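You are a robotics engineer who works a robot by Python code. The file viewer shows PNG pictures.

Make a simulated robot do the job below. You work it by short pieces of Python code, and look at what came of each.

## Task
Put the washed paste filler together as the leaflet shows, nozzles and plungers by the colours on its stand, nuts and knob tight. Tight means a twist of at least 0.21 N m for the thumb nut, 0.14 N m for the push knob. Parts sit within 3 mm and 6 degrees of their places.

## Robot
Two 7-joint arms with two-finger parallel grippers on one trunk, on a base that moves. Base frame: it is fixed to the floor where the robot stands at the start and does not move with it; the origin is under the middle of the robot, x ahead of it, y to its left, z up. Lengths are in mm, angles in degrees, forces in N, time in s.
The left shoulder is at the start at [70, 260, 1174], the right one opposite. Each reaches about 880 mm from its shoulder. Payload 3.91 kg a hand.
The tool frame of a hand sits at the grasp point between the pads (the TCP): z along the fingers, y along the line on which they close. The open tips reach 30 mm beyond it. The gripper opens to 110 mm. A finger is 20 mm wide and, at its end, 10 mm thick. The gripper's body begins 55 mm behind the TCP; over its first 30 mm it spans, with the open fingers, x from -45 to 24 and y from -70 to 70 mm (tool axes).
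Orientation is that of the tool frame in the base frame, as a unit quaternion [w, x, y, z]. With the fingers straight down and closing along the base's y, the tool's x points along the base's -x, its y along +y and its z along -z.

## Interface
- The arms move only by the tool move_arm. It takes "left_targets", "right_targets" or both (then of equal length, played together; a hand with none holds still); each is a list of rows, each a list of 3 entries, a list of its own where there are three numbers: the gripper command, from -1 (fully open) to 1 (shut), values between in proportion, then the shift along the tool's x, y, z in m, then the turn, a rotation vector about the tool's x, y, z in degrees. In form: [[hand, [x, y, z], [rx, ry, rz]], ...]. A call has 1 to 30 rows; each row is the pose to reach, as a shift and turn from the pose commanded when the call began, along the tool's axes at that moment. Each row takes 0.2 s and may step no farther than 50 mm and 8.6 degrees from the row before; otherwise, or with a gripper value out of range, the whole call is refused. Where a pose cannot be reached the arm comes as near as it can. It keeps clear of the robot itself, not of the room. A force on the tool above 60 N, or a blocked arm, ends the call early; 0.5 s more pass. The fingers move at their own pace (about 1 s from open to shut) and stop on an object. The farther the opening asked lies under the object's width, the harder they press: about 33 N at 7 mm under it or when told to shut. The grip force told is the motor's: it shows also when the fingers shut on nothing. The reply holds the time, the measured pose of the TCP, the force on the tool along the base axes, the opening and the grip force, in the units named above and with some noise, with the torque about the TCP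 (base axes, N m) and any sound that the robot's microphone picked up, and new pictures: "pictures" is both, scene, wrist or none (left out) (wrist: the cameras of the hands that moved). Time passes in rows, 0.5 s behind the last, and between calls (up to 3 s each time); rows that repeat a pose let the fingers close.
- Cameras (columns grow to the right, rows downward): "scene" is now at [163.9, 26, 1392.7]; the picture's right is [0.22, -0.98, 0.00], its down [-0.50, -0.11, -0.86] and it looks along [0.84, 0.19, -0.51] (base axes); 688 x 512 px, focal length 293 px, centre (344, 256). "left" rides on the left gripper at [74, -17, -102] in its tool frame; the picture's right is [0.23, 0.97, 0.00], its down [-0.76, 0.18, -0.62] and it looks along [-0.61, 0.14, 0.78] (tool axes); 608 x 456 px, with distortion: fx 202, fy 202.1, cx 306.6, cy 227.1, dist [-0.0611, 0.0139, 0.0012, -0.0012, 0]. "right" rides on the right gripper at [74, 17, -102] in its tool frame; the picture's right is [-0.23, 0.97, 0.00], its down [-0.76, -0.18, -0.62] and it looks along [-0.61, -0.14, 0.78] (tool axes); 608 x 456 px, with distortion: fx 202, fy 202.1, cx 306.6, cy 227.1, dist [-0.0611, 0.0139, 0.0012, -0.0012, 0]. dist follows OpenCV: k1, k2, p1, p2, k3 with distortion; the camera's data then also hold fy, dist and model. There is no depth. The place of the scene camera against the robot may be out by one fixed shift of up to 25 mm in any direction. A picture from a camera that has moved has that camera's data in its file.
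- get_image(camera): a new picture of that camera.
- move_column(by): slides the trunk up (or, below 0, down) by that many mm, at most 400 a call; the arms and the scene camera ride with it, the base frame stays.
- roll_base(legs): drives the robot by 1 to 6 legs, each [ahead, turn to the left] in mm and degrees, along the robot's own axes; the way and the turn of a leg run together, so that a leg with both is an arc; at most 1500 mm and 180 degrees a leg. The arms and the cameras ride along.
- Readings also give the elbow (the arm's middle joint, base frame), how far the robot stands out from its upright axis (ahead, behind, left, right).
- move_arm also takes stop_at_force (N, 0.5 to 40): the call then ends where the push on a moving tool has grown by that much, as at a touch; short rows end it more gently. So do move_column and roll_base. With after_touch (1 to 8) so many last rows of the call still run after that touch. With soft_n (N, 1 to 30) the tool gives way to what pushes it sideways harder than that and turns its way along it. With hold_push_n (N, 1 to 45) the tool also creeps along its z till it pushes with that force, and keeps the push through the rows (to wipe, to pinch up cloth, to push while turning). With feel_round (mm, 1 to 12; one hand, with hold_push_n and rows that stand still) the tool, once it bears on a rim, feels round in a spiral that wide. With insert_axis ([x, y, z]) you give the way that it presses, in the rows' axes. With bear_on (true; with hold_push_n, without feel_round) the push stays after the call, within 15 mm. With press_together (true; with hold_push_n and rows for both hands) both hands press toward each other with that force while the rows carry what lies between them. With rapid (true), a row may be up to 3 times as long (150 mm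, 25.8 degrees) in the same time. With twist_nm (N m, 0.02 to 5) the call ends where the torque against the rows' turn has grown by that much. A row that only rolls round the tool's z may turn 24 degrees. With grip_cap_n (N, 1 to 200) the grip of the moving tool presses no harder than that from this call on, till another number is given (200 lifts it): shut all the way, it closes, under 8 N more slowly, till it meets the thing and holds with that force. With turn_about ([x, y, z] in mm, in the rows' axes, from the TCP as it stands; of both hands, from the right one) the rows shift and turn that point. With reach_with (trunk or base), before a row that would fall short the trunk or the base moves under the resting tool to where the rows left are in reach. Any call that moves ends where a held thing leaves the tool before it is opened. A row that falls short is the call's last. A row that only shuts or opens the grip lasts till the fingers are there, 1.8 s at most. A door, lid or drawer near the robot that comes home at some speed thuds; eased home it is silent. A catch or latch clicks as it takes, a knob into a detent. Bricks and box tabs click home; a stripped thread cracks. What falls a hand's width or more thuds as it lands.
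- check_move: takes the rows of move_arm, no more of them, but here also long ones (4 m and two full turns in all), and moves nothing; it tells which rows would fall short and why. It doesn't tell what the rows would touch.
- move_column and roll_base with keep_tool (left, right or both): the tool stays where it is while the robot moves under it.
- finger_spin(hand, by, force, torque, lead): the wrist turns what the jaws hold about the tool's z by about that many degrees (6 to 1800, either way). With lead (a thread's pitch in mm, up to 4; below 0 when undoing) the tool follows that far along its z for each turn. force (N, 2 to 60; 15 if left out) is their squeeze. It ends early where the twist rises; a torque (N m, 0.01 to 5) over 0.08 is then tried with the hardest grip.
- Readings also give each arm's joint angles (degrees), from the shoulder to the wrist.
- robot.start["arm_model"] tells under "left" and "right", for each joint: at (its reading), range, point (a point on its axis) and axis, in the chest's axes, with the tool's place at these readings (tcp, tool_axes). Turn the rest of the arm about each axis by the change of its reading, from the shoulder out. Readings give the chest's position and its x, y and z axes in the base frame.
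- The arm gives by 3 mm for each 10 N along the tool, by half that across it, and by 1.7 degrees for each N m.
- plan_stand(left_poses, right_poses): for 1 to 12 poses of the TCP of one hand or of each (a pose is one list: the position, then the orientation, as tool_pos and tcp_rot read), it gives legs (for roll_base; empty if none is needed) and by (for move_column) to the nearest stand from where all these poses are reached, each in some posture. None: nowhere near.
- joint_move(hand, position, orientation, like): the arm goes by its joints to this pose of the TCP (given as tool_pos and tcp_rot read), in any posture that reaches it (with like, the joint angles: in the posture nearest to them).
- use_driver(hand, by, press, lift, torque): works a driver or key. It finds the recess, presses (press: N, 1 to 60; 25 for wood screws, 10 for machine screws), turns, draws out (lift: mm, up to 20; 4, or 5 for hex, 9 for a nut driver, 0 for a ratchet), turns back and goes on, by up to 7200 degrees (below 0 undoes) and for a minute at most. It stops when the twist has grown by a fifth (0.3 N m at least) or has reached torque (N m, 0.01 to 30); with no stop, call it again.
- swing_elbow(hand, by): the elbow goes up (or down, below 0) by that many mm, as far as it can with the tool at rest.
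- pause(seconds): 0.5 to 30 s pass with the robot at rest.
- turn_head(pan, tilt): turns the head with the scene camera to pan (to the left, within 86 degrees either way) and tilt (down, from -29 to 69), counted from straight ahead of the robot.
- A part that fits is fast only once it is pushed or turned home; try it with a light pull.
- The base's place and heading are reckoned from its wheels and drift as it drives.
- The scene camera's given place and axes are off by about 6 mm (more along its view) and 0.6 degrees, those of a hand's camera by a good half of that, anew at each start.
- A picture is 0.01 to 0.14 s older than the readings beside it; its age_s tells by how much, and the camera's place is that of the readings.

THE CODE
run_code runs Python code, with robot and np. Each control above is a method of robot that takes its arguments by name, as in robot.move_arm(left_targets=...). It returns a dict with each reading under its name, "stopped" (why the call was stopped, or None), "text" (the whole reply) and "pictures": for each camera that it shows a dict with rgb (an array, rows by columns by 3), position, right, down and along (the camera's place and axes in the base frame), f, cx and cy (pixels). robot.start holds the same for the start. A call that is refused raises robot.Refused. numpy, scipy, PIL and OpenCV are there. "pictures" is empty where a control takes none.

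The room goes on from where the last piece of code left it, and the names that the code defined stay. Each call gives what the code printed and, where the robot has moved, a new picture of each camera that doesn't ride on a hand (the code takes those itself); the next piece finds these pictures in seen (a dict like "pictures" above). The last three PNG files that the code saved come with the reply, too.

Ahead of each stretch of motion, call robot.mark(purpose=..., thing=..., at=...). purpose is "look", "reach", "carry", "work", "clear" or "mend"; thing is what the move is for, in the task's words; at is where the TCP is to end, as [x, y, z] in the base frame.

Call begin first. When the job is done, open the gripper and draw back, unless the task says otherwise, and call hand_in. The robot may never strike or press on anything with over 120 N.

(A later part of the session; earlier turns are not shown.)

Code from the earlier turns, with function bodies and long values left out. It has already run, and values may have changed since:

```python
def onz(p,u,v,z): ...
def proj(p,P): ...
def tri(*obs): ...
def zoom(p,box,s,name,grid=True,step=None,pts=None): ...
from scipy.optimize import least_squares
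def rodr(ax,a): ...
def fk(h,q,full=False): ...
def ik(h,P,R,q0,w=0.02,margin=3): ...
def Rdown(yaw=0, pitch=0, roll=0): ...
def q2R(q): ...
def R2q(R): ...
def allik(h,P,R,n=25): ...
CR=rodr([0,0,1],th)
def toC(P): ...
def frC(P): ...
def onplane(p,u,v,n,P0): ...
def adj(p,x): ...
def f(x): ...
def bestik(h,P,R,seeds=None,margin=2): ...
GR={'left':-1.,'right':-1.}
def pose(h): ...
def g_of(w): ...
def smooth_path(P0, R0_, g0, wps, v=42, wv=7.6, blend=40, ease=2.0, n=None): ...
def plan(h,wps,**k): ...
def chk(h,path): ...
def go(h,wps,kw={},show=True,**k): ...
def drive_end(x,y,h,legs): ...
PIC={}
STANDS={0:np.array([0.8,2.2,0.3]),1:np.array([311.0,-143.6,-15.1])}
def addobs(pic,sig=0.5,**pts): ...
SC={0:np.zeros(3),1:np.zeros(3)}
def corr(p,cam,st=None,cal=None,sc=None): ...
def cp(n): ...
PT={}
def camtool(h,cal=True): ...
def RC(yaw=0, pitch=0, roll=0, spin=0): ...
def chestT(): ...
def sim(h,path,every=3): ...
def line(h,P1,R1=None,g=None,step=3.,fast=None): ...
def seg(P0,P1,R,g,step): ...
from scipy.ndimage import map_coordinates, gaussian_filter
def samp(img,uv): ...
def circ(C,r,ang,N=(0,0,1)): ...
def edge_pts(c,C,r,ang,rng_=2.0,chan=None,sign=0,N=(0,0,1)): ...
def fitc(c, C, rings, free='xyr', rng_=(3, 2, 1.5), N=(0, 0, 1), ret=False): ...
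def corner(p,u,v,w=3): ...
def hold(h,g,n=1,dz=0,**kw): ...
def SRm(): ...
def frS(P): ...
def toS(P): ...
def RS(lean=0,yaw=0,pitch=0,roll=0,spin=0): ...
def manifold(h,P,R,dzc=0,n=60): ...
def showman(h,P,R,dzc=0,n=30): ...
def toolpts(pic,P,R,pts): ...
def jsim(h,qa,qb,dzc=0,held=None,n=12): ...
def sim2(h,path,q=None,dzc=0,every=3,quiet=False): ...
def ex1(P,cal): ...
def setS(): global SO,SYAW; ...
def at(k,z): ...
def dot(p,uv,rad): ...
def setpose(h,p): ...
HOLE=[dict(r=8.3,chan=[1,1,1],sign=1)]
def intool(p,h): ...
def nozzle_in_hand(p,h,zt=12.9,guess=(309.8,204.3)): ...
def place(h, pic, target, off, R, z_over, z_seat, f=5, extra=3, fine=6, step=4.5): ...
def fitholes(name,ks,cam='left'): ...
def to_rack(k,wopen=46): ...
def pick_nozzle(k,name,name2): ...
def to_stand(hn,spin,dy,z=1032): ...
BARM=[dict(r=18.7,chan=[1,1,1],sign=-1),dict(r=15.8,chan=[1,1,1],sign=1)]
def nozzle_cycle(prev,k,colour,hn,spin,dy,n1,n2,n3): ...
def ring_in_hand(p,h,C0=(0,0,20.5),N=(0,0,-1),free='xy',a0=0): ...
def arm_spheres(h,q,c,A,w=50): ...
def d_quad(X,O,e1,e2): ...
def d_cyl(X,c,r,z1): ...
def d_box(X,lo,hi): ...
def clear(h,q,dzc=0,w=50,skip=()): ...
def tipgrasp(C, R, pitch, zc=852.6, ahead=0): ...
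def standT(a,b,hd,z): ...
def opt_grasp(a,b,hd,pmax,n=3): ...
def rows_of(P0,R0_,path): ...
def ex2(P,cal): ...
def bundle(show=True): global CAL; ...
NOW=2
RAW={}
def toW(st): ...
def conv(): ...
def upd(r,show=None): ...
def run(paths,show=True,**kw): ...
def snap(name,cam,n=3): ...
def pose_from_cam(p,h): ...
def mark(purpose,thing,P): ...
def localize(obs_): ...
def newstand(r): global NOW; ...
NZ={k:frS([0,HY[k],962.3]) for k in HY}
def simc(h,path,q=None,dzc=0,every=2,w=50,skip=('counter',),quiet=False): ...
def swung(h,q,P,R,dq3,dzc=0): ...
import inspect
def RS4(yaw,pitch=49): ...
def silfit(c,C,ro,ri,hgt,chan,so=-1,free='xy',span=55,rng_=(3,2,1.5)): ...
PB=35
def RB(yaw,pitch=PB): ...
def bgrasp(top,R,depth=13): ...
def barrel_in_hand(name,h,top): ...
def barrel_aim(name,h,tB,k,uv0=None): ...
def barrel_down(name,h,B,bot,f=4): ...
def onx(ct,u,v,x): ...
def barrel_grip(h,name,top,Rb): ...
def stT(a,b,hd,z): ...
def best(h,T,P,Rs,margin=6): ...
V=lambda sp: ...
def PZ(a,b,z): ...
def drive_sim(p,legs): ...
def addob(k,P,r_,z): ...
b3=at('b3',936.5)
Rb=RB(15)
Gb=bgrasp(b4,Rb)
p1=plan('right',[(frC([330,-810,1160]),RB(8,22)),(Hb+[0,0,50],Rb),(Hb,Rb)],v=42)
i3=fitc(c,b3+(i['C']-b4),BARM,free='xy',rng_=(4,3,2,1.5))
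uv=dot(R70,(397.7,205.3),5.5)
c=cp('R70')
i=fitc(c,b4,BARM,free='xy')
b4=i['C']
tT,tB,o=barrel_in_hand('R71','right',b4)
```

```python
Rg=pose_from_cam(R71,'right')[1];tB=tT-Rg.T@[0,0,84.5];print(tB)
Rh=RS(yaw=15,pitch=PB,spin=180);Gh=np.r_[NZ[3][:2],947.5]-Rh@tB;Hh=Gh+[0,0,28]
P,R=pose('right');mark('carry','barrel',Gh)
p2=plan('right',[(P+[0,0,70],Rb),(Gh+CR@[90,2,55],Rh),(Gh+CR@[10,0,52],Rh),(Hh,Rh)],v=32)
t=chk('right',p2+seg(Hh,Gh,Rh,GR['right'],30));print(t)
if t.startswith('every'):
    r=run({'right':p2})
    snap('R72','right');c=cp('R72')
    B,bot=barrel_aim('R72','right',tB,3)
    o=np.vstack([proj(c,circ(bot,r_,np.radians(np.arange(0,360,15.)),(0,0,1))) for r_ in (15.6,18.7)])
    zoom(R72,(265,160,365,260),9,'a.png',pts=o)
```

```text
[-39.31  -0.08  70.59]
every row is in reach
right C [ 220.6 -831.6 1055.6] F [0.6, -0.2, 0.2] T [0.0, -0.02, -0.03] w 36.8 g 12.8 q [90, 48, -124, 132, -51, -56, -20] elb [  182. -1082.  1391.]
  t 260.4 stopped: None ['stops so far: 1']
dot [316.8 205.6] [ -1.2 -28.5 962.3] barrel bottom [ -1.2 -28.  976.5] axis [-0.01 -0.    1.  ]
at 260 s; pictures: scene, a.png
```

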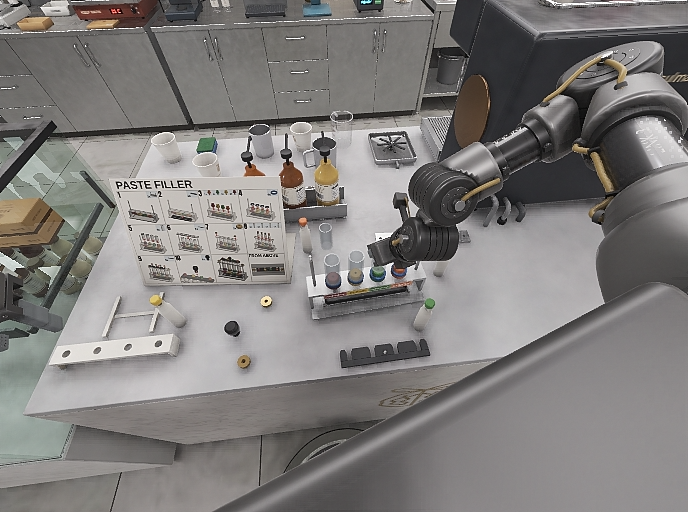

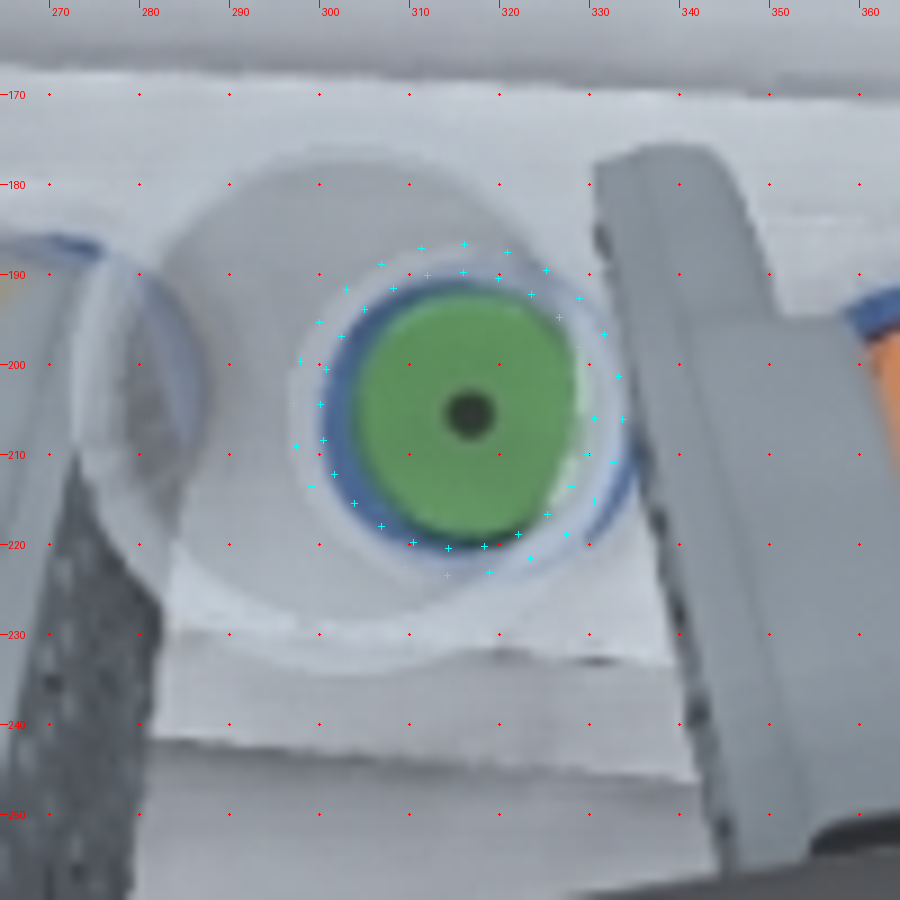

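```python
r=barrel_down('R72','right',B,bot)
snap('R73','right');zoom(R73,(150,110,480,290),3.2,'a.png')
addob('b4',NZ[3],19,1033)
P,R=pose('right')
for yb in (30,38):
    Rb=RB(yb);Gb=bgrasp(b3,Rb);Hb=Gb+[0,0,42]
    p1=smooth_path(P+[0,0,42],R,0,[(P+CR@[25,8,60],R),(Hb+CR@[-50,-35,85],Rb),(Hb+CR@[-8,-6,20],Rb),(Hb,Rb)],v=36)
    print(yb,simc('right',p1+seg(Hb,Gb,Rb,0,15),w=47,skip=('counter','b3'),every=2))
```

```text
right C [ 221.1 -831.6 1027.1] F [-0.1, -0.5, 0.3] T [0.0, 0.0, 0.0] w 36.8 g 12.5 q [84, 49, -122, 128, -43, -58, -30] elb [  169. -1094.  1361.]
  t 263.4 stopped: stopped in row 13 (right hand): the force on the tool changed by as much as was asked; the commanded pose now lies on the row's line, as far along as  ['stops so far: 1']
seat 1027.8 got [  -9.7  -31.3 1027.1]
0 [ 228. -829. 1074.] err 0.0 [  94.   47. -124.  132.  -54.  -53.  -17.] elb [  181. -1081.  1407.] [(19, 'b2', 'finger'), (20, 'b4', 'finger')]
2 [ 275. -803. 1080.] err 0.0 [  94.   46. -121.  123.  -48.  -45.  -29.] elb [  184. -1075.  1411.] [(32, 'b2', 'finger'), (45, 'b4', 'finger')]
4 [ 329. -764. 1066.] err 0.0 [  92.   42. -119.  109.  -39.  -35.  -43.] elb [  195. -1048.  1401.] [(64, 'b2', 'block'), (64, 'b4', 'block')]
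6 [ 372. -733. 1031.] err 0.0 [  87.   36. -119.   95.  -32.  -29.  -52.] elb [  206. -1011.  1376.] [(47, 'pO', 'finger'), (62, 'b2', 'block')]
8 [ 401. -713.  983.] err 0.0 [  82.   30. -120.   81.  -26.  -24.  -56.] elb [ 209. -973. 1341.] [(10, 'pO', 'finger'), (64, 'b2', 'j6')]
10 [ 404. -710.  961.] err 0.0 [  79.   28. -121.   77.  -24.  -23.  -58.] elb [ 207. -964. 1325.] [(7, 'pO', 'finger'), (47, 'b2', 'j6')]
12 [ 404. -710.  933.] err 0.0 [  76.   27. -122.   73.  -21.  -22.  -59.] elb [ 203. -955. 1305.] [(7, 'pO', 'finger'), (26, 'b2', 'j6')]
30 (array([  75.86,   26.58, -121.53,   73.12,  -20.73,  -21.91,  -59.44]), np.float64(0.0), (7, 'pO', 'finger'))
0 [ 228. -829. 1074.] err 0.0 [  94.   47. -124.  132.  -54.  -53.  -17.] elb [  181. -1081.  1407.] [(19, 'b2', 'finger'), (20, 'b4', 'finger')]
2 [ 275. -803. 1080.] err 0.0 [  94.   47. -121.  123.  -46.  -44.  -33.] elb [  181. -1082.  1409.] [(32, 'b2', 'finger'), (46, 'b4', 'finger')]
4 [ 329. -764. 1066.] err 0.0 [  91.   44. -119.  109.  -35.  -32.  -53.] elb [  190. -1062.  1399.] [(64, 'b4', 'block'), (66, 'b2', 'block')]
6 [ 373. -733. 1031.] err 0.0 [  87.   38. -119.   94.  -28.  -23.  -62.] elb [  202. -1024.  1375.] [(50, 'pO', 'finger'), (68, 'b2', 'block')]
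8 [ 401. -714.  983.] err 0.0 [  81.   32. -120.   80.  -23.  -18.  -66.] elb [ 206. -985. 1339.] [(12, 'pO', 'finger'), (65, 'caddy', 'finger')]
10 [ 404. -711.  961.] err 0.0 [  79.   30. -120.   76.  -21.  -17.  -67.] elb [ 205. -975. 1324.] [(10, 'pO', 'finger'), (53, 'b2', 'j6')]
12 [ 404. -711.  933.] err 0.0 [  75.   28. -121.   72.  -18.  -16.  -69.] elb [ 201. -966. 1304.] [(10, 'pO', 'finger'), (34, 'b4', 'j6')]
38 (array([  75.32,   28.19, -120.88,   72.07,  -17.95,  -16.17,  -68.75]), np.float64(0.0), (10, 'pO', 'finger'))
at 263 s; pictures: scene, a.png
```

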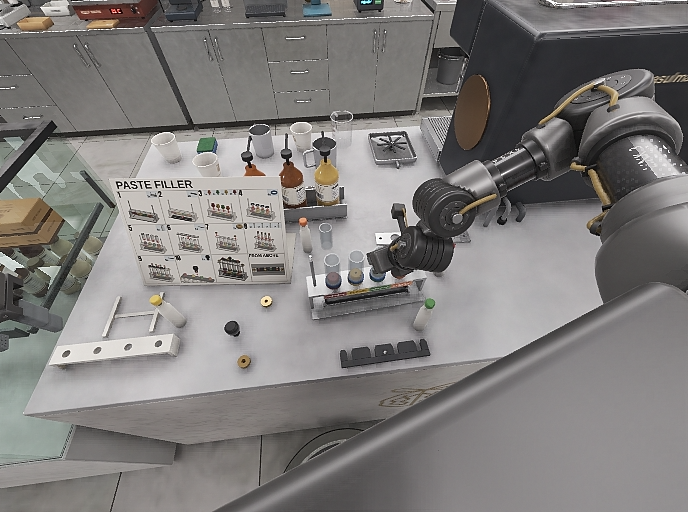

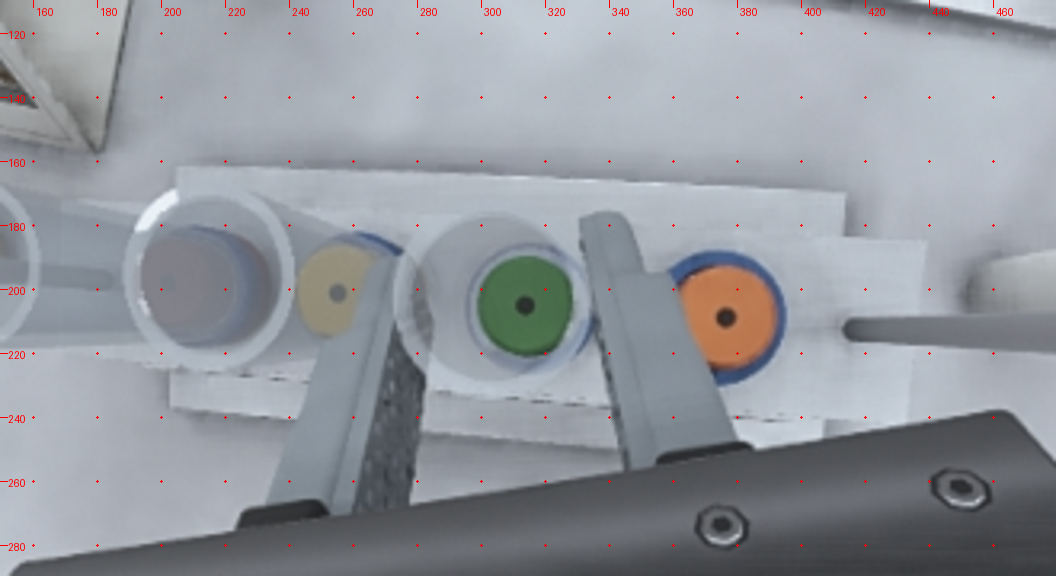

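```python
P,R=setpose('right',R73);g=g_of(43)
mark('clear','barrel',P+[0,0,45])
r=run({'right':[(P,R,g),(P,R,g)]+seg(P,P+[0,0,42],R,g,14)},show=False)
Rb=RB(38);Gb=bgrasp(b3,Rb);Hb=Gb+[0,0,42]
mark('reach','barrel',Gb)
r=go('right',[(P+CR@[25,8,62],R),(Hb+CR@[-50,-38,85],Rb,g_of(48)),(Hb+CR@[-10,-10,20],Rb),(Hb+CR@[-2,-2,0],Rb)],v=36)
snap('R74','right');c=cp('R74')
i=fitc(c,b3,BARM,free='xy',rng_=(4,3,2,1.5));print(toC(i['C']),i['mad'],i['n'])
zoom(R74,(150,90,430,290),3.8,'a.png',pts=i['out'])
```

```text
right C [ 399.8 -713.7  974.2] F [0.2, 0.4, 0.4] T [0.02, -0.05, -0.02] w 47.6 g 0.0 q [79, 32, -116, 80, -25, -19, -68] elb [ 206. -989. 1329.]
  t 267.5 stopped: None ['stops so far: 1']
[ 408.93 -708.41  936.5 ] 0.18471194450714692 [90, 90]
at 268 s; pictures: scene, a.png
```

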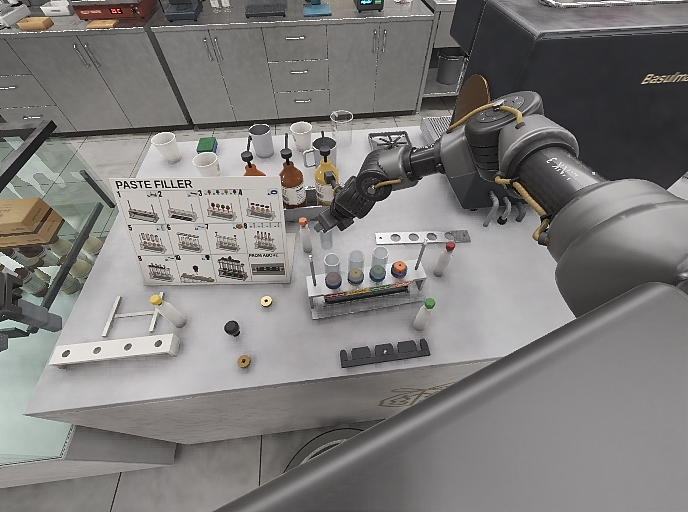

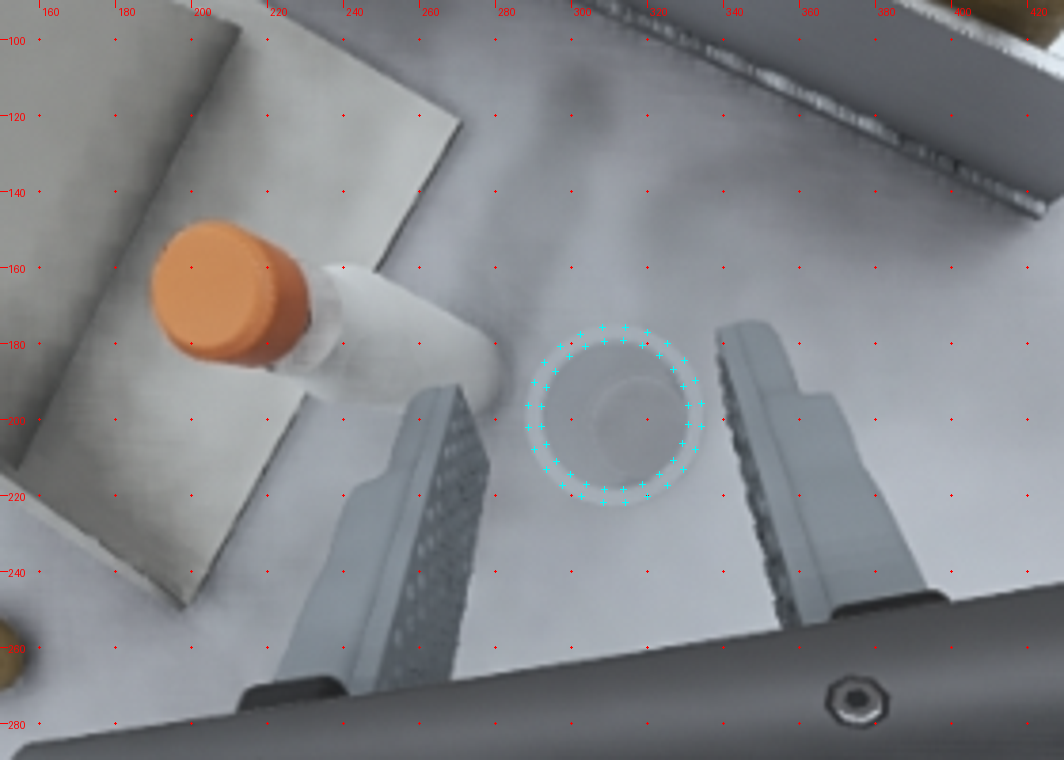

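```python
b3=i['C'];r=barrel_grip('right','R74',b3,Rb)
snap('R75','right');c=cp('R75');P,R=pose_from_cam(R75,'right')
t_=fitc(c,b3,BARM,free='xy');tT=R.T@(t_['C']-P);tB=tT-R.T@[0,0,84.5];print(tT,tB)
Rh=RS(yaw=6,pitch=PB,spin=180);Gh=np.r_[NZ[4][:2],947.5]-Rh@tB;Hh=Gh+[0,0,28]
P,R=pose('right')
p2=plan('right',[(P+CR@[0,-4,60],Rb),(frC([360,-820,1065]),RB(22)),(Gh+CR@[65,3,58],Rh),(Gh+CR@[8,0,52],Rh),(Hh,Rh)],v=32)
t=chk('right',p2+seg(Hh,Gh,Rh,GR['right'],30));print(t,simc('right',p2+seg(Hh,Gh,Rh,GR['right'],15),w=38,skip=('counter','b3'),every=2))
print(np.array([toS(Pp+Rr@tB) for Pp,Rr,g in p2]).round())
```

```text
right C [ 404.9 -712.2  932. ] F [-0.1, 0.0, 0.3] T [0.03, 0.03, -0.01] w 36.8 g 13.0 q [74, 29, -118, 72, -19, -16, -71] elb [ 199. -969. 1297.]
  t 270.1 stopped: None ['stops so far: 1']
[ 7.79 -0.5   1.1 ] [-40.95  -0.45  70.12]
0 [ 405. -713.  940.] err 0.0 [  75.   29. -118.   73.  -20.  -17.  -70.] elb [ 200. -973. 1303.] [(15, 'pO', 'finger'), (38, 'b4', 'j6')]
2 [ 401. -725.  988.] err 0.0 [  81.   34. -117.   82.  -25.  -20.  -66.] elb [ 203. -999. 1338.] [(27, 'pO', 'finger'), (69, 'b4', 'j6')]
4 [ 383. -766. 1027.] err 0.0 [  85.   41. -116.   94.  -31.  -26.  -59.] elb [  195. -1042.  1366.] [(70, 'b4', 'block'), (72, 'b2', 'housing')]
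6 [ 360. -813. 1058.] err 0.0 [  89.   48. -116.  105.  -38.  -33.  -49.] elb [  179. -1084.  1388.] [(66, 'b4', 'block'), (80, 'b2', 'housing')]
8 [ 322. -857. 1077.] err 0.0 [  92.   54. -117.  116.  -46.  -39.  -36.] elb [  161. -1118.  1401.] [(68, 'b4', 'finger'), (70, 'postR', 'block')]
10 [ 272. -884. 1083.] err 0.0 [  94.   56. -120.  127.  -54.  -47.  -22.] elb [  150. -1134.  1407.] [(39, 'postR', 'finger'), (40, 'b4', 'finger')]
12 [ 230. -888. 1064.] err 0.0 [  91.   56. -122.  132.  -56.  -54.  -16.] elb [  153. -1130.  1393.] [(8, 'postR', 'finger'), (12, 'b4', 'finger')]
14 [ 228. -888. 1042.] err 0.0 [  87.   56. -122.  130.  -50.  -57.  -22.] elb [  149. -1134.  1375.] [(3, 'b4', 'finger'), (7, 'postR', 'finger')]
15 [ 228. -888. 1028.] err 0.0 [  84.   57. -122.  129.  -45.  -58.  -27.] elb [  146. -1136.  1364.] [(3, 'b4', 'finger'), (7, 'postR', 'finger')]
every row is in reach (array([  83.78,   56.59, -121.62,  128.57,  -45.02,  -57.73,  -27.01]), np.float64(0.0), (3, 'b4', 'finger'))
[[ 187.   80.  859.]
 [ 186.   78.  882.]
 [ 182.   68.  908.]
 [ 174.   51.  929.]
 [ 162.   28.  946.]
 [ 151.    4.  963.]
 [ 136.  -19.  977.]
 [ 118.  -40.  988.]
 [  96.  -61.  996.]
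 [  71.  -77. 1001.]
 [  44.  -85. 1002.]
 [  18.  -87.  995.]
 [   2.  -87.  983.]
 [  -0.  -87.  976.]]
at 270 s; pictures: scene
```

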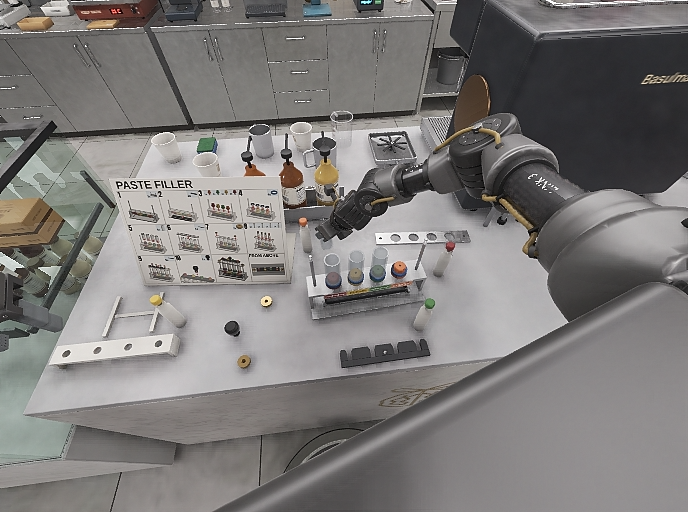

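```python
mark('carry','barrel',Gh)
r=run({'right':p2})
snap('R76','right');c=cp('R76')
B,bot=barrel_aim('R76','right',tB,4)
o=np.vstack([proj(c,circ(bot,r_,np.radians(np.arange(0,360,15.)),(0,0,1))) for r_ in (15.6,18.7)])
zoom(R76,(265,160,365,260),9,'a.png',pts=o);zoom(R76,(0,60,608,330),1.9,'b.png')
```

```text
right C [ 228.  -887.7 1055.4] F [-0.1, 0.0, -0.1] T [0.0, -0.01, 0.02] w 36.6 g 13.1 q [88, 56, -121, 132, -54, -56, -18] elb [  151. -1130.  1386.]
  t 273.3 stopped: None ['stops so far: 1']
dot [317.  207.5] [ -0.5 -86.1 962.3] barrel bottom [  0.2 -85.3 975.9] axis [ 0. -0.  1.]
at 273 s; pictures: scene, a.png, b.png
```

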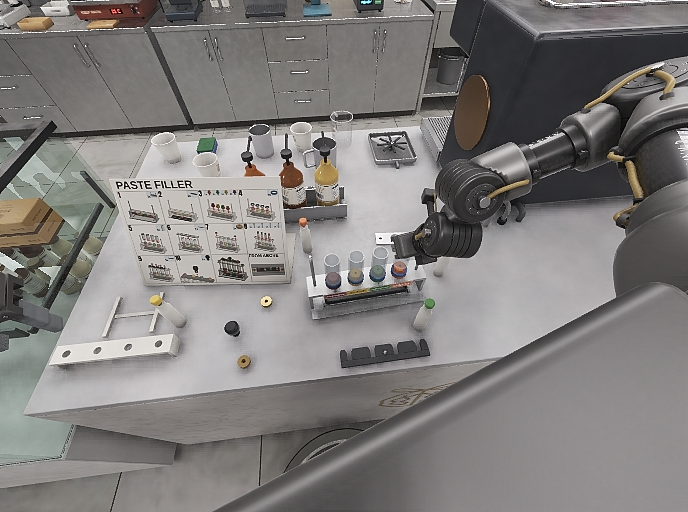

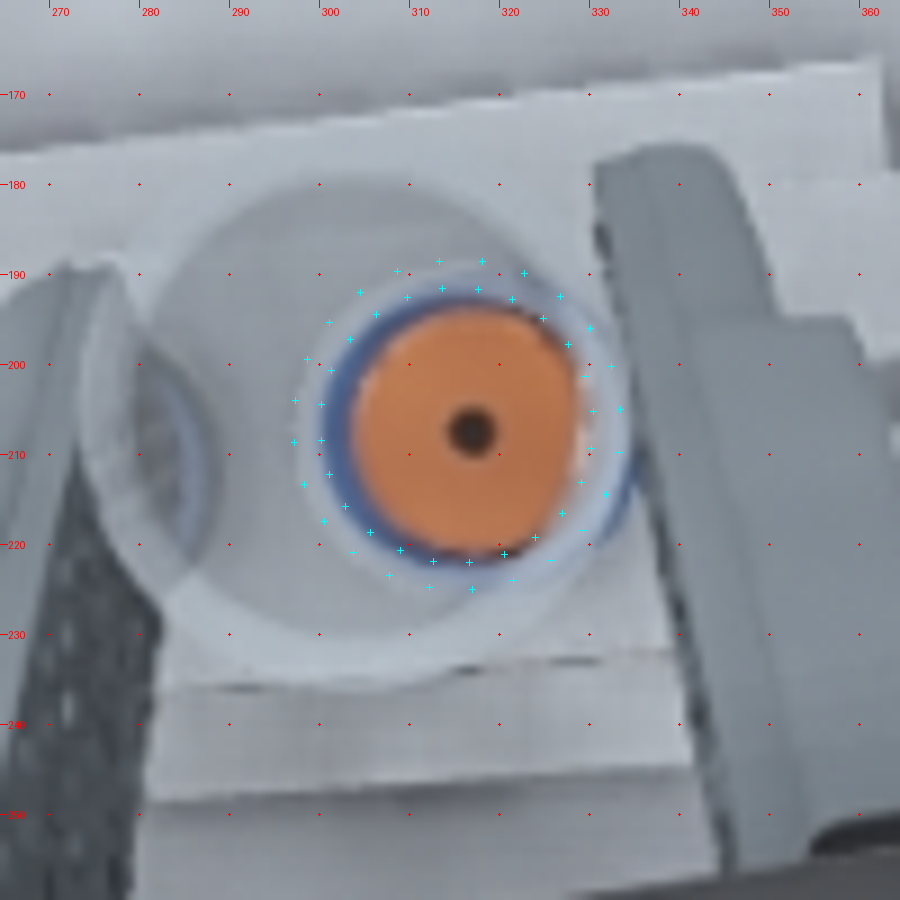

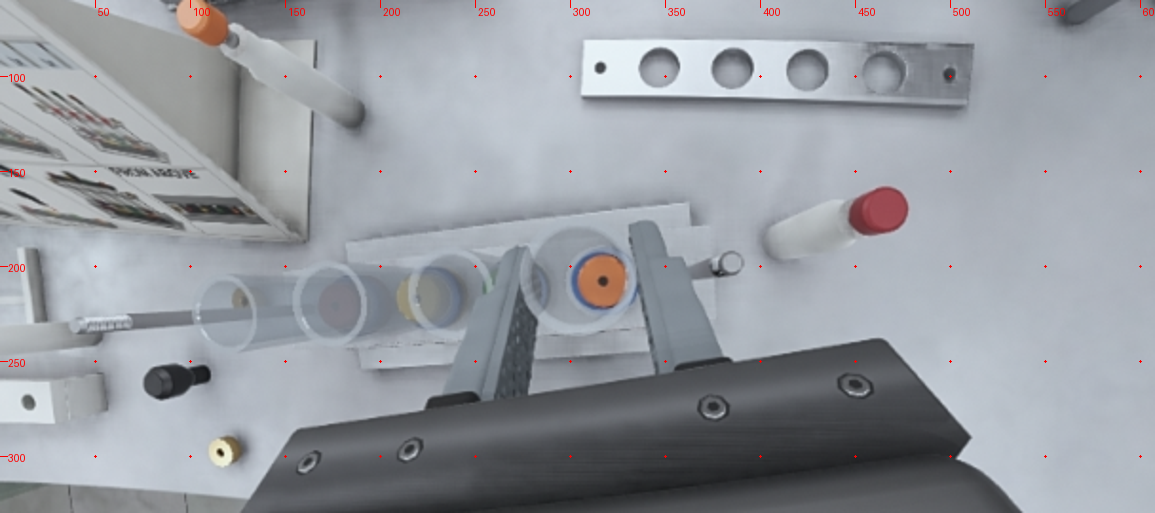

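```python
bot=bot+SRm()@[-0.5,-0.2,0]
r=barrel_down('R76','right',B,bot)
snap('R77','right');zoom(R77,(0,30,608,330),1.9,'b.png');addob('b3',NZ[4],19,1033)
```

```text
right C [ 228.2 -886.9 1027.8] F [0.2, 0.4, -0.3] T [0.06, -0.04, 0.0] w 36.6 g 13.5 q [82, 57, -120, 129, -46, -58, -28] elb [  142. -1141.  1359.]
  t 276.5 stopped: stopped in row 14 (right hand): the force on the tool changed by as much as was asked; the commanded pose now lies on the row's line, as far along as  ['stops so far: 1']
seat 1028.4 got [  -6.1  -86.9 1027.8]
at 277 s; pictures: scene, b.png
```

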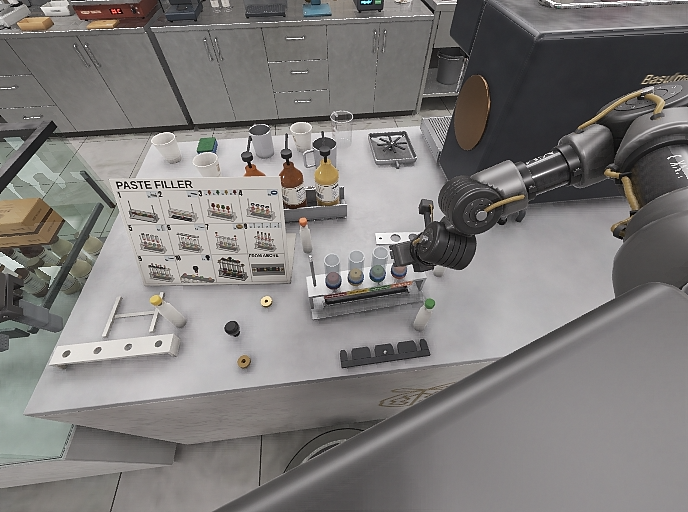

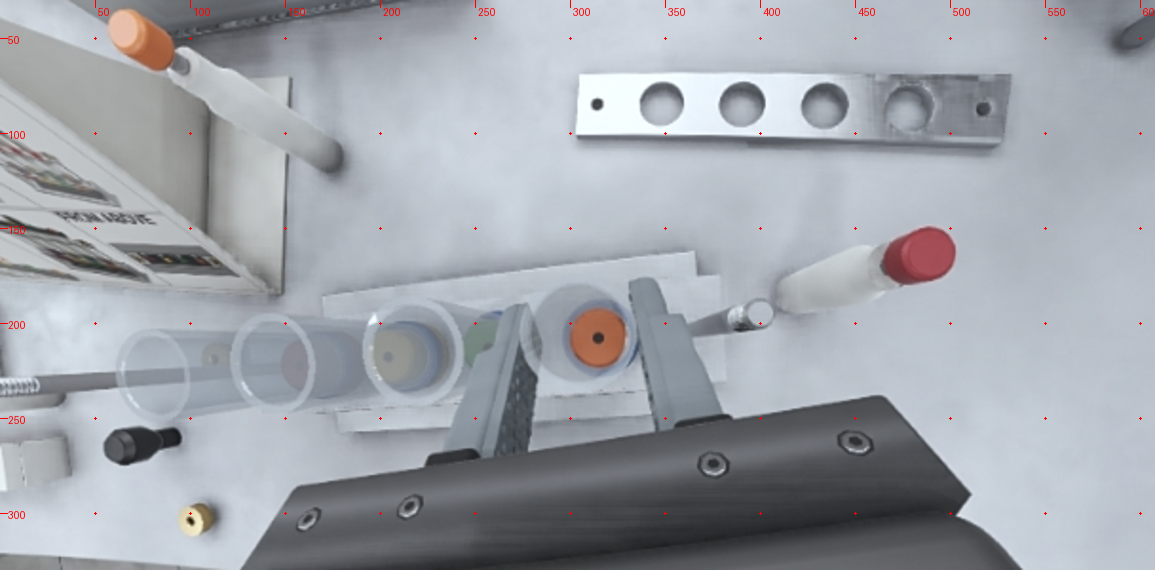

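```python
for n,uvs in (('R76',[(315.8,95.7),(499.5,99)]),('R77',[(314,84.6),(517,86.8)])):
    c=cp(n);p=PIC[n][0];X=[onz(c,*dot(p,uv,5),859.6) for uv in uvs];d=X[0]-X[1]
    print(n,toC(X[0]).round(1),toC(X[1]).round(1),np.linalg.norm(d).round(1),'yaw',np.degrees(np.arctan2(-(CR.T@d)[0],(CR.T@d)[1])).round(2),toC((X[0]+X[1])/2))
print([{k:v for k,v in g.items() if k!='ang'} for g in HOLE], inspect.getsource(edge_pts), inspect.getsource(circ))
zoom(R76,(20,195,140,255),9,'a.png');zoom(R77,(360,170,430,220),12,'b.png');zoom(R77,(0,205,80,255),12,'c.png')
```

```text
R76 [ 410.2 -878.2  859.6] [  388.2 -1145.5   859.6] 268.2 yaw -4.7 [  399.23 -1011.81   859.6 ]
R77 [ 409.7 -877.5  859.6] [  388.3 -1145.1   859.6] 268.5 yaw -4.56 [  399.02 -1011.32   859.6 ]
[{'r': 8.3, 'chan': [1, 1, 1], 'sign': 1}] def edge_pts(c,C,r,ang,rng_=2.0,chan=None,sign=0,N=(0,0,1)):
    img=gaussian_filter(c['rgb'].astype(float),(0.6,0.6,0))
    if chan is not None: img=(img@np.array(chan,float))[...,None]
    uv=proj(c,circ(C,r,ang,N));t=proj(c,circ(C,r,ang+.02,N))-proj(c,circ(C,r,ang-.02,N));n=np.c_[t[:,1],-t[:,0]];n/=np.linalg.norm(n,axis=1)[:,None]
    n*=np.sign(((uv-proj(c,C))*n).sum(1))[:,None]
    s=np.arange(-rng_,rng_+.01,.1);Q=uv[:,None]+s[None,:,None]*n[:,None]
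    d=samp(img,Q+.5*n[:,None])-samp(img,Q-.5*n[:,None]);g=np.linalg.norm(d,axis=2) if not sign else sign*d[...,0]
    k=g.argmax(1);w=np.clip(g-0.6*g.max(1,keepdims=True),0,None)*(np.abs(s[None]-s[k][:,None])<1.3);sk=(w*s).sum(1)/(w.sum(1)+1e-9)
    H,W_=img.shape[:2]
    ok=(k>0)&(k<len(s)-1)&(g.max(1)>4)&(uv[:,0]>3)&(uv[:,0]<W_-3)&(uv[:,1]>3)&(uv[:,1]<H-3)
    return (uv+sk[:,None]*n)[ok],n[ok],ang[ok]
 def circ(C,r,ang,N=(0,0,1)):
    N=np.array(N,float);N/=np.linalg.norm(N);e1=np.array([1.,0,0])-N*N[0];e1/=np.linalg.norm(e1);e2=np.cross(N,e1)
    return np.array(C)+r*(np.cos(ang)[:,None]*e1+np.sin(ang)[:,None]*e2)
at 277 s; pictures: a.png, b.png, c.png
```

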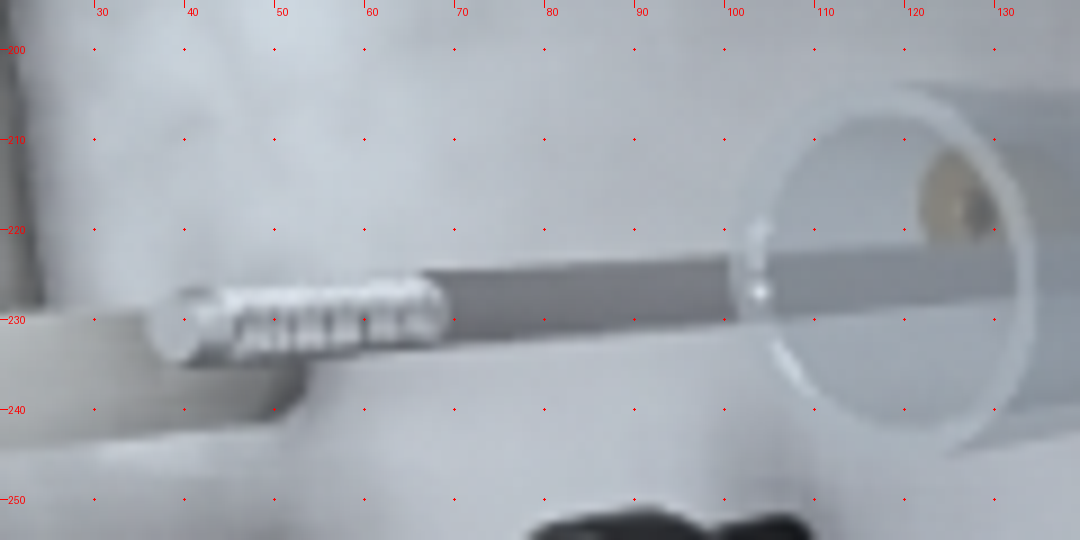

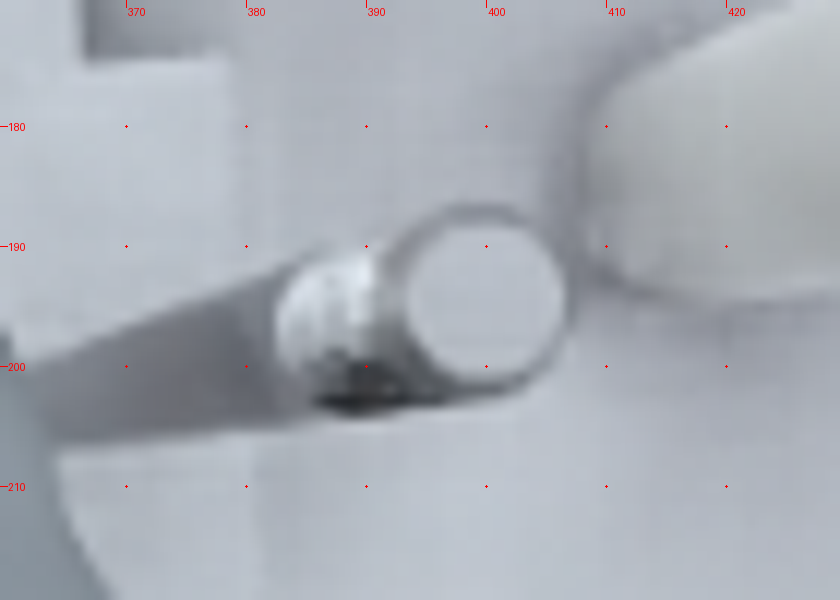

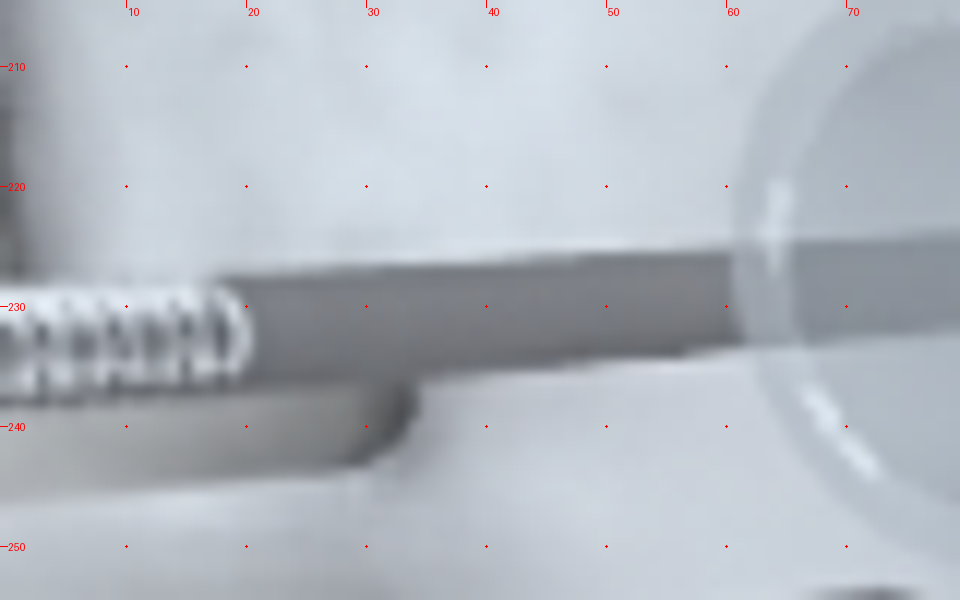

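```python
c6,c7=cp('R76'),cp('R77')
pr=fitc(c7,onz(c7,399.8,194.5,1056.5),[dict(r=3.3,chan=[1,1,1],sign=-1)],free='xyr',rng_=(2,1.5));print('postR R77',toS(pr['C']),pr['r'])
pr6=fitc(c6,pr['C'],[dict(r=3.3,chan=[1,1,1],sign=-1)],free='xyr',rng_=(2,1.5));print('postR R76',toS(pr6['C']),pr6['r'])
print(tri((c6,*pr6['uv']),(c7,*pr['uv']))[0][2])
# left post: its axis passes through the midline of the dark shaft
def midline(p,u,v0,v1):
    g=gaussian_filter(p['rgb'].astype(float).mean(2),(0.5,2))[v0:v1,u];d=np.diff(g);a=d.argmin();b=d.argmax()
    f=lambda k,s:(np.arange(k-1,k+2)*np.clip(s*d[k-1:k+2],0,None)).sum()/np.clip(s*d[k-1:k+2],0,None).sum()+.5+v0
    return (f(a,-1)+f(b,1))/2
for n,us in(('R76',(76,85,95)),('R77',(42,50,56))):
    c=cp(n)
    for u in us:
        v=midline(PIC[n][0],u,215,245);X=onplane(c,u,v,SRm()[:,1],frS([0,135,0]));print(n,u,round(v,2),toS(X).round(2))
print('top L',toS(onz(c6,39,231,1056.5)))
for u in (45,49,52.5,56,60,63.5,69): print(u,toS(onplane(c6,u,230,SRm()[:,1],frS([0,131,0])))[2].round(1),end='; ')
# thread period
g=R76['rgb'].astype(float).mean(2)[230:233,44:70].mean(0);print(g.round())
g=R77['rgb'].astype(float).mean(2)[232:235,0:22].mean(0);print(g.round())
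print([toS(onplane(c7,u,233,SRm()[:,1],frS([0,131,0])))[2].round(1) for u in (0,5,10,15,20)])
```

```text
postR R77 [  -0.66 -133.85 1056.5 ] [2.93]
postR R76 [   0.57 -134.67 1056.5 ] [2.73]
1042.3023200920536
R76 76 228.46 [  -1.23  135.   1034.1 ]
R76 85 227.8 [  -1.26  135.   1027.06]
R76 95 227.2 [  -1.44  135.   1018.57]
R77 42 230.86 [  -2.73  135.   1028.54]
R77 50 230.17 [  -2.63  135.   1023.89]
R77 56 229.86 [  -2.75  135.   1020.2 ]
top L [  -0.98  137.76 1056.5 ]
45 1056.7; 49 1054.4; 52.5 1052.3; 56 1050.2; 60 1047.7; 63.5 1045.4; 69 1041.7; [173. 170. 138. 161. 163. 167. 155. 171. 146. 174. 174. 171. 139. 171. 173. 168. 122. 162. 165. 167. 143. 155. 163. 161. 148. 128.]
[126. 155. 160. 134. 165. 163. 132. 138. 162. 137. 144. 158. 125. 138. 158. 137. 160. 155. 112. 170. 180. 124.]
[np.float64(1050.1), np.float64(1048.1), np.float64(1046.1), np.float64(1044.0), np.float64(1041.8)]
at 277 s; pictures: none, as the robot has not moved
```

```python
def edge_line(c,A,B,rng_=3,n=60,sign=0,chan=None,show=None):
    img=gaussian_filter(c['rgb'].astype(float),(0.6,0.6,0))
    if chan is not None: img=(img@np.array(chan,float))[...,None]
    T=np.linspace(0,1,n)[:,None];X=A+(B-A)*T;uv=proj(c,X);t=proj(c,X+(B-A)*.002)-uv;nn=np.c_[t[:,1],-t[:,0]];nn/=np.linalg.norm(nn,axis=1)[:,None]
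    s=np.arange(-rng_,rng_+.01,.1);Q=uv[:,None]+s[None,:,None]*nn[:,None]
    d=samp(img,Q+.5*nn[:,None])-samp(img,Q-.5*nn[:,None]);g=np.linalg.norm(d,axis=2) if not sign else sign*d[...,0]
    k=g.argmax(1);w=np.clip(g-0.6*g.max(1,keepdims=True),0,None)*(np.abs(s[None]-s[k][:,None])<1.3);sk=(w*s).sum(1)/(w.sum(1)+1e-9)
    ok=(k>0)&(k<len(s)-1)&(g.max(1)>4);E=(uv+sk[:,None]*nn)[ok]
    return np.array([onz(c,*e,A[2]) for e in E]),E
def robust_line(x,y):
    s=least_squares(lambda p:p[0]+p[1]*x-y,[np.median(y),0],loss='cauchy',f_scale=.25);return s.x,np.median(np.abs(s.fun))
for n,(u0,v0,u1,v1) in (('R73',(206,162,412,169.5)),('R76',(186,187,360,167)),('R77',(173,185,364,162.5))):
    c=cp(n);A=onz(c,u0,v0,862);B=onz(c,u1,v1,862);X,E=edge_line(c,A,B,n=100);S_=np.array([toS(x) for x in X]);p,m=robust_line(S_[:,1],S_[:,0]);print(n,len(X),'a',p[0].round(2),'yaw',np.degrees(-p[1]).round(2),m.round(2))
for n,L in (('R73',[(2,(255,201)),(3,(313.7,205)),(4,(376.5,208.7))]),('R77',[(2,(204,217.5)),(4,(314.5,207.5))]),('R76',[(4,(317,207.5))])):
    c=cp(n);print(n,[(k,toS(onz(c,*dot(PIC[n][0],uv,4.2),962.3)).round(2)[:2].tolist()) for k,uv in L], 'tool',toS(pose_from_cam(PIC[n][0],'right')[0]).round(1))
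```

```text
R73 100 a 58.43 yaw 0.42 0.16
R76 100 a 57.81 yaw 0.44 0.19
R77 100 a 57.08 yaw 0.41 0.14
R73 [(2, [-1.18, 28.7]), (3, [-0.93, -29.44]), (4, [-0.05, -87.47])] tool [  -9.2  -32.2 1027.9]
R77 [(2, [-2.42, 30.98]), (4, [-1.76, -85.16])] tool [  -7.8  -86.1 1028.9]
R76 [(4, [-0.48, -86.06])] tool [  -6.5  -86.9 1056.8]
at 277 s; pictures: none, as the robot has not moved
```

```python
def refit_stand(dyaw,about,shift):
    # rotate this stand's readings by dyaw about the world point 'about', then shift
    o=np.r_[STANDS[NOW][:2],0];Rz,t=toW(NOW);ow=Rz@o+t;Q=rodr([0,0,1],np.radians(dyaw));on=Q@(ow-about)+about+shift
    SC[NOW]=np.r_[(on-o)[:2],SC[NOW][2]+dyaw];conv()
refit_stand(-0.42,frS([0,0,0]),SRm()@[1.3,0,0])
X=np.array([[onz(cp(n),*dot(PIC[n][0],uv,5),858.5) for uv in uvs] for n,uvs in (('R76',[(315.8,95.7),(499.5,99)]),('R77',[(314,84.6),(517,86.8)]))]).mean(0)
PT['plL'],PT['plR']=X;pc=X.mean(0);d=CR.T@(X[0]-X[1]);pyaw=np.degrees(np.arctan2(-d[0],d[1]));print(toC(pc),pyaw,np.linalg.norm(d))
Rpl=RC(spin=90+pyaw);print((CR.T@Rpl).round(2))
P,R=setpose('right',R77);g=g_of(42.5)
Hp=np.r_[pc[:2],925]
up=[(P,R,g),(P,R,g)]+seg(P,P+[0,0,42],R,g,14)
p1=smooth_path(P+[0,0,42],R,g,[(P+CR@[25,0,68],R),(frC([350,-965,1075]),RC(pitch=15,spin=135),g_of(56)),(Hp+[0,0,60],Rpl),(Hp,Rpl)],v=36)
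print(len(p1),simc('right',p1+seg(Hp,Hp-[0,0,45],Rpl,0,15),w=50,every=2));print(chk('right',up+p1+seg(Hp,Hp-[0,0,45],Rpl,g_of(56),45)))
```

```text
[  399.46 -1013.12   858.5 ] -5.0489399548454665 269.29960511253563
[[-0.09 -1.    0.  ]
 [-1.    0.09  0.  ]
 [ 0.    0.   -1.  ]]
0 [ 233. -886. 1077.] err 0.0 [  93.   56. -121.  134.  -59.  -53.  -14.] elb [  152. -1130.  1400.] [(8, 'postR', 'finger'), (22, 'b4', 'finger')]
2 [ 263. -896. 1094.] err 0.0 [  97.   57. -120.  129.  -60.  -44.  -11.] elb [  147. -1136.  1417.] [(29, 'postR', 'finger'), (44, 'b3', 'finger')]
4 [ 288. -915. 1089.] err 0.0 [  97.   58. -118.  121.  -60.  -35.   -4.] elb [  143. -1141.  1420.] [(41, 'postR', 'finger'), (55, 'b3', 'finger')]
6 [ 313. -935. 1083.] err 0.0 [  97.   58. -117.  113.  -60.  -26.    2.] elb [  142. -1143.  1420.] [(58, 'postR', 'finger'), (79, 'b3', 'finger')]
8 [ 338. -955. 1078.] err 0.0 [  96.   58. -116.  103.  -61.  -17.    8.] elb [  144. -1140.  1417.] [(79, 'pR', 'finger'), (79, 'postR', 'finger')]
10 [ 357. -972. 1062.] err 0.0 [  94.   56. -115.   93.  -61.  -10.   15.] elb [  152. -1130.  1409.] [(72, 'pR', 'finger'), (89, 'postR', 'housing')]
12 [ 371. -985. 1038.] err 0.0 [  90.   53. -114.   82.  -62.   -4.   23.] elb [  163. -1113.  1393.] [(63, 'pR', 'finger'), (89, 'postR', 'housing')]
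14 [ 384. -998. 1013.] err 0.0 [  86.   49. -113.   70.  -62.    2.   30.] elb [  173. -1092.  1375.] [(65, 'pR', 'finger'), (99, 'postR', 'housing')]
16 [  396. -1010.   983.] err 0.0 [  81.   44. -112.   55.  -62.   10.   34.] elb [  184. -1063.  1349.] [(73, 'pR', 'finger'), (82, 'espresso', 'j5')]
18 [  399. -1013.   934.] err 0.0 [  75.   39. -114.   42.  -58.   15.   33.] elb [  188. -1031.  1310.] [(64, 'pR', 'housing'), (80, 'espresso', 'housing')]
20 [  399. -1013.   910.] err 0.0 [  72.   36. -115.   36.  -55.   18.   32.] elb [  187. -1014.  1290.] [(61, 'pR', 'housing'), (80, 'espresso', 'housing')]
22 [  399. -1013.   880.] err 0.0 [  67.   30. -121.   25.  -50.   26.   32.] elb [ 183. -983. 1259.] [(61, 'pR', 'housing'), (80, 'espresso', 'housing')]
20 (array([  67.25,   30.02, -120.64,   25.05,  -50.5 ,   25.76,   32.13]), np.float64(0.0), (8, 'postR', 'finger'))
every row is in reach
at 277 s; pictures: scene
```

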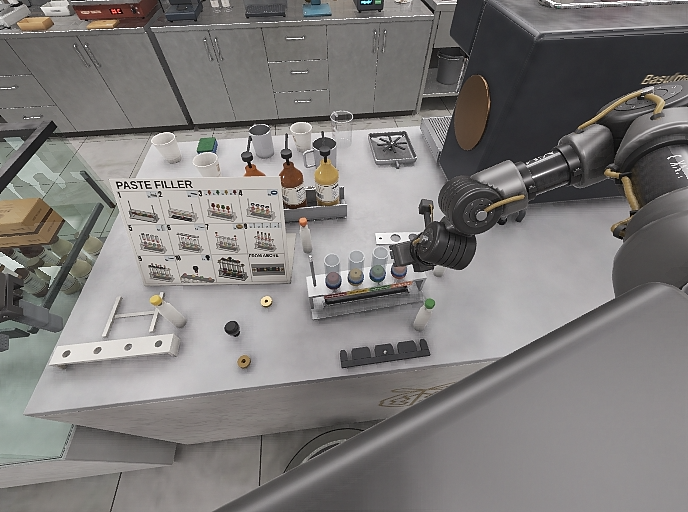

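```python
mark('clear','barrel',P+[0,0,45])
r=run({'right':up},show=False)
mark('reach','clamp plate',np.r_[pc[:2],880])
r=run({'right':p1})
snap('R78','right');c=cp('R78')
u_=(X[0]-X[1])/np.linalg.norm(X[0]-X[1])
zoom(R78,(130,0,480,330),2.8,'a.png',pts=np.array([proj(c,pc+u_*s) for s in(-135,-86.64,-28.88,0,28.88,86.64,135)]))
```

```text
right C [  401.2 -1013.3   923.7] F [0.8, 0.5, 0.1] T [-0.01, 0.0, 0.0] w 55.7 g 0.1 q [73, 37, -112, 38, -58, 16, 31] elb [  188. -1023.  1297.]
  t 282.7 stopped: None ['stops so far: 1']
at 283 s; pictures: scene, a.png
```

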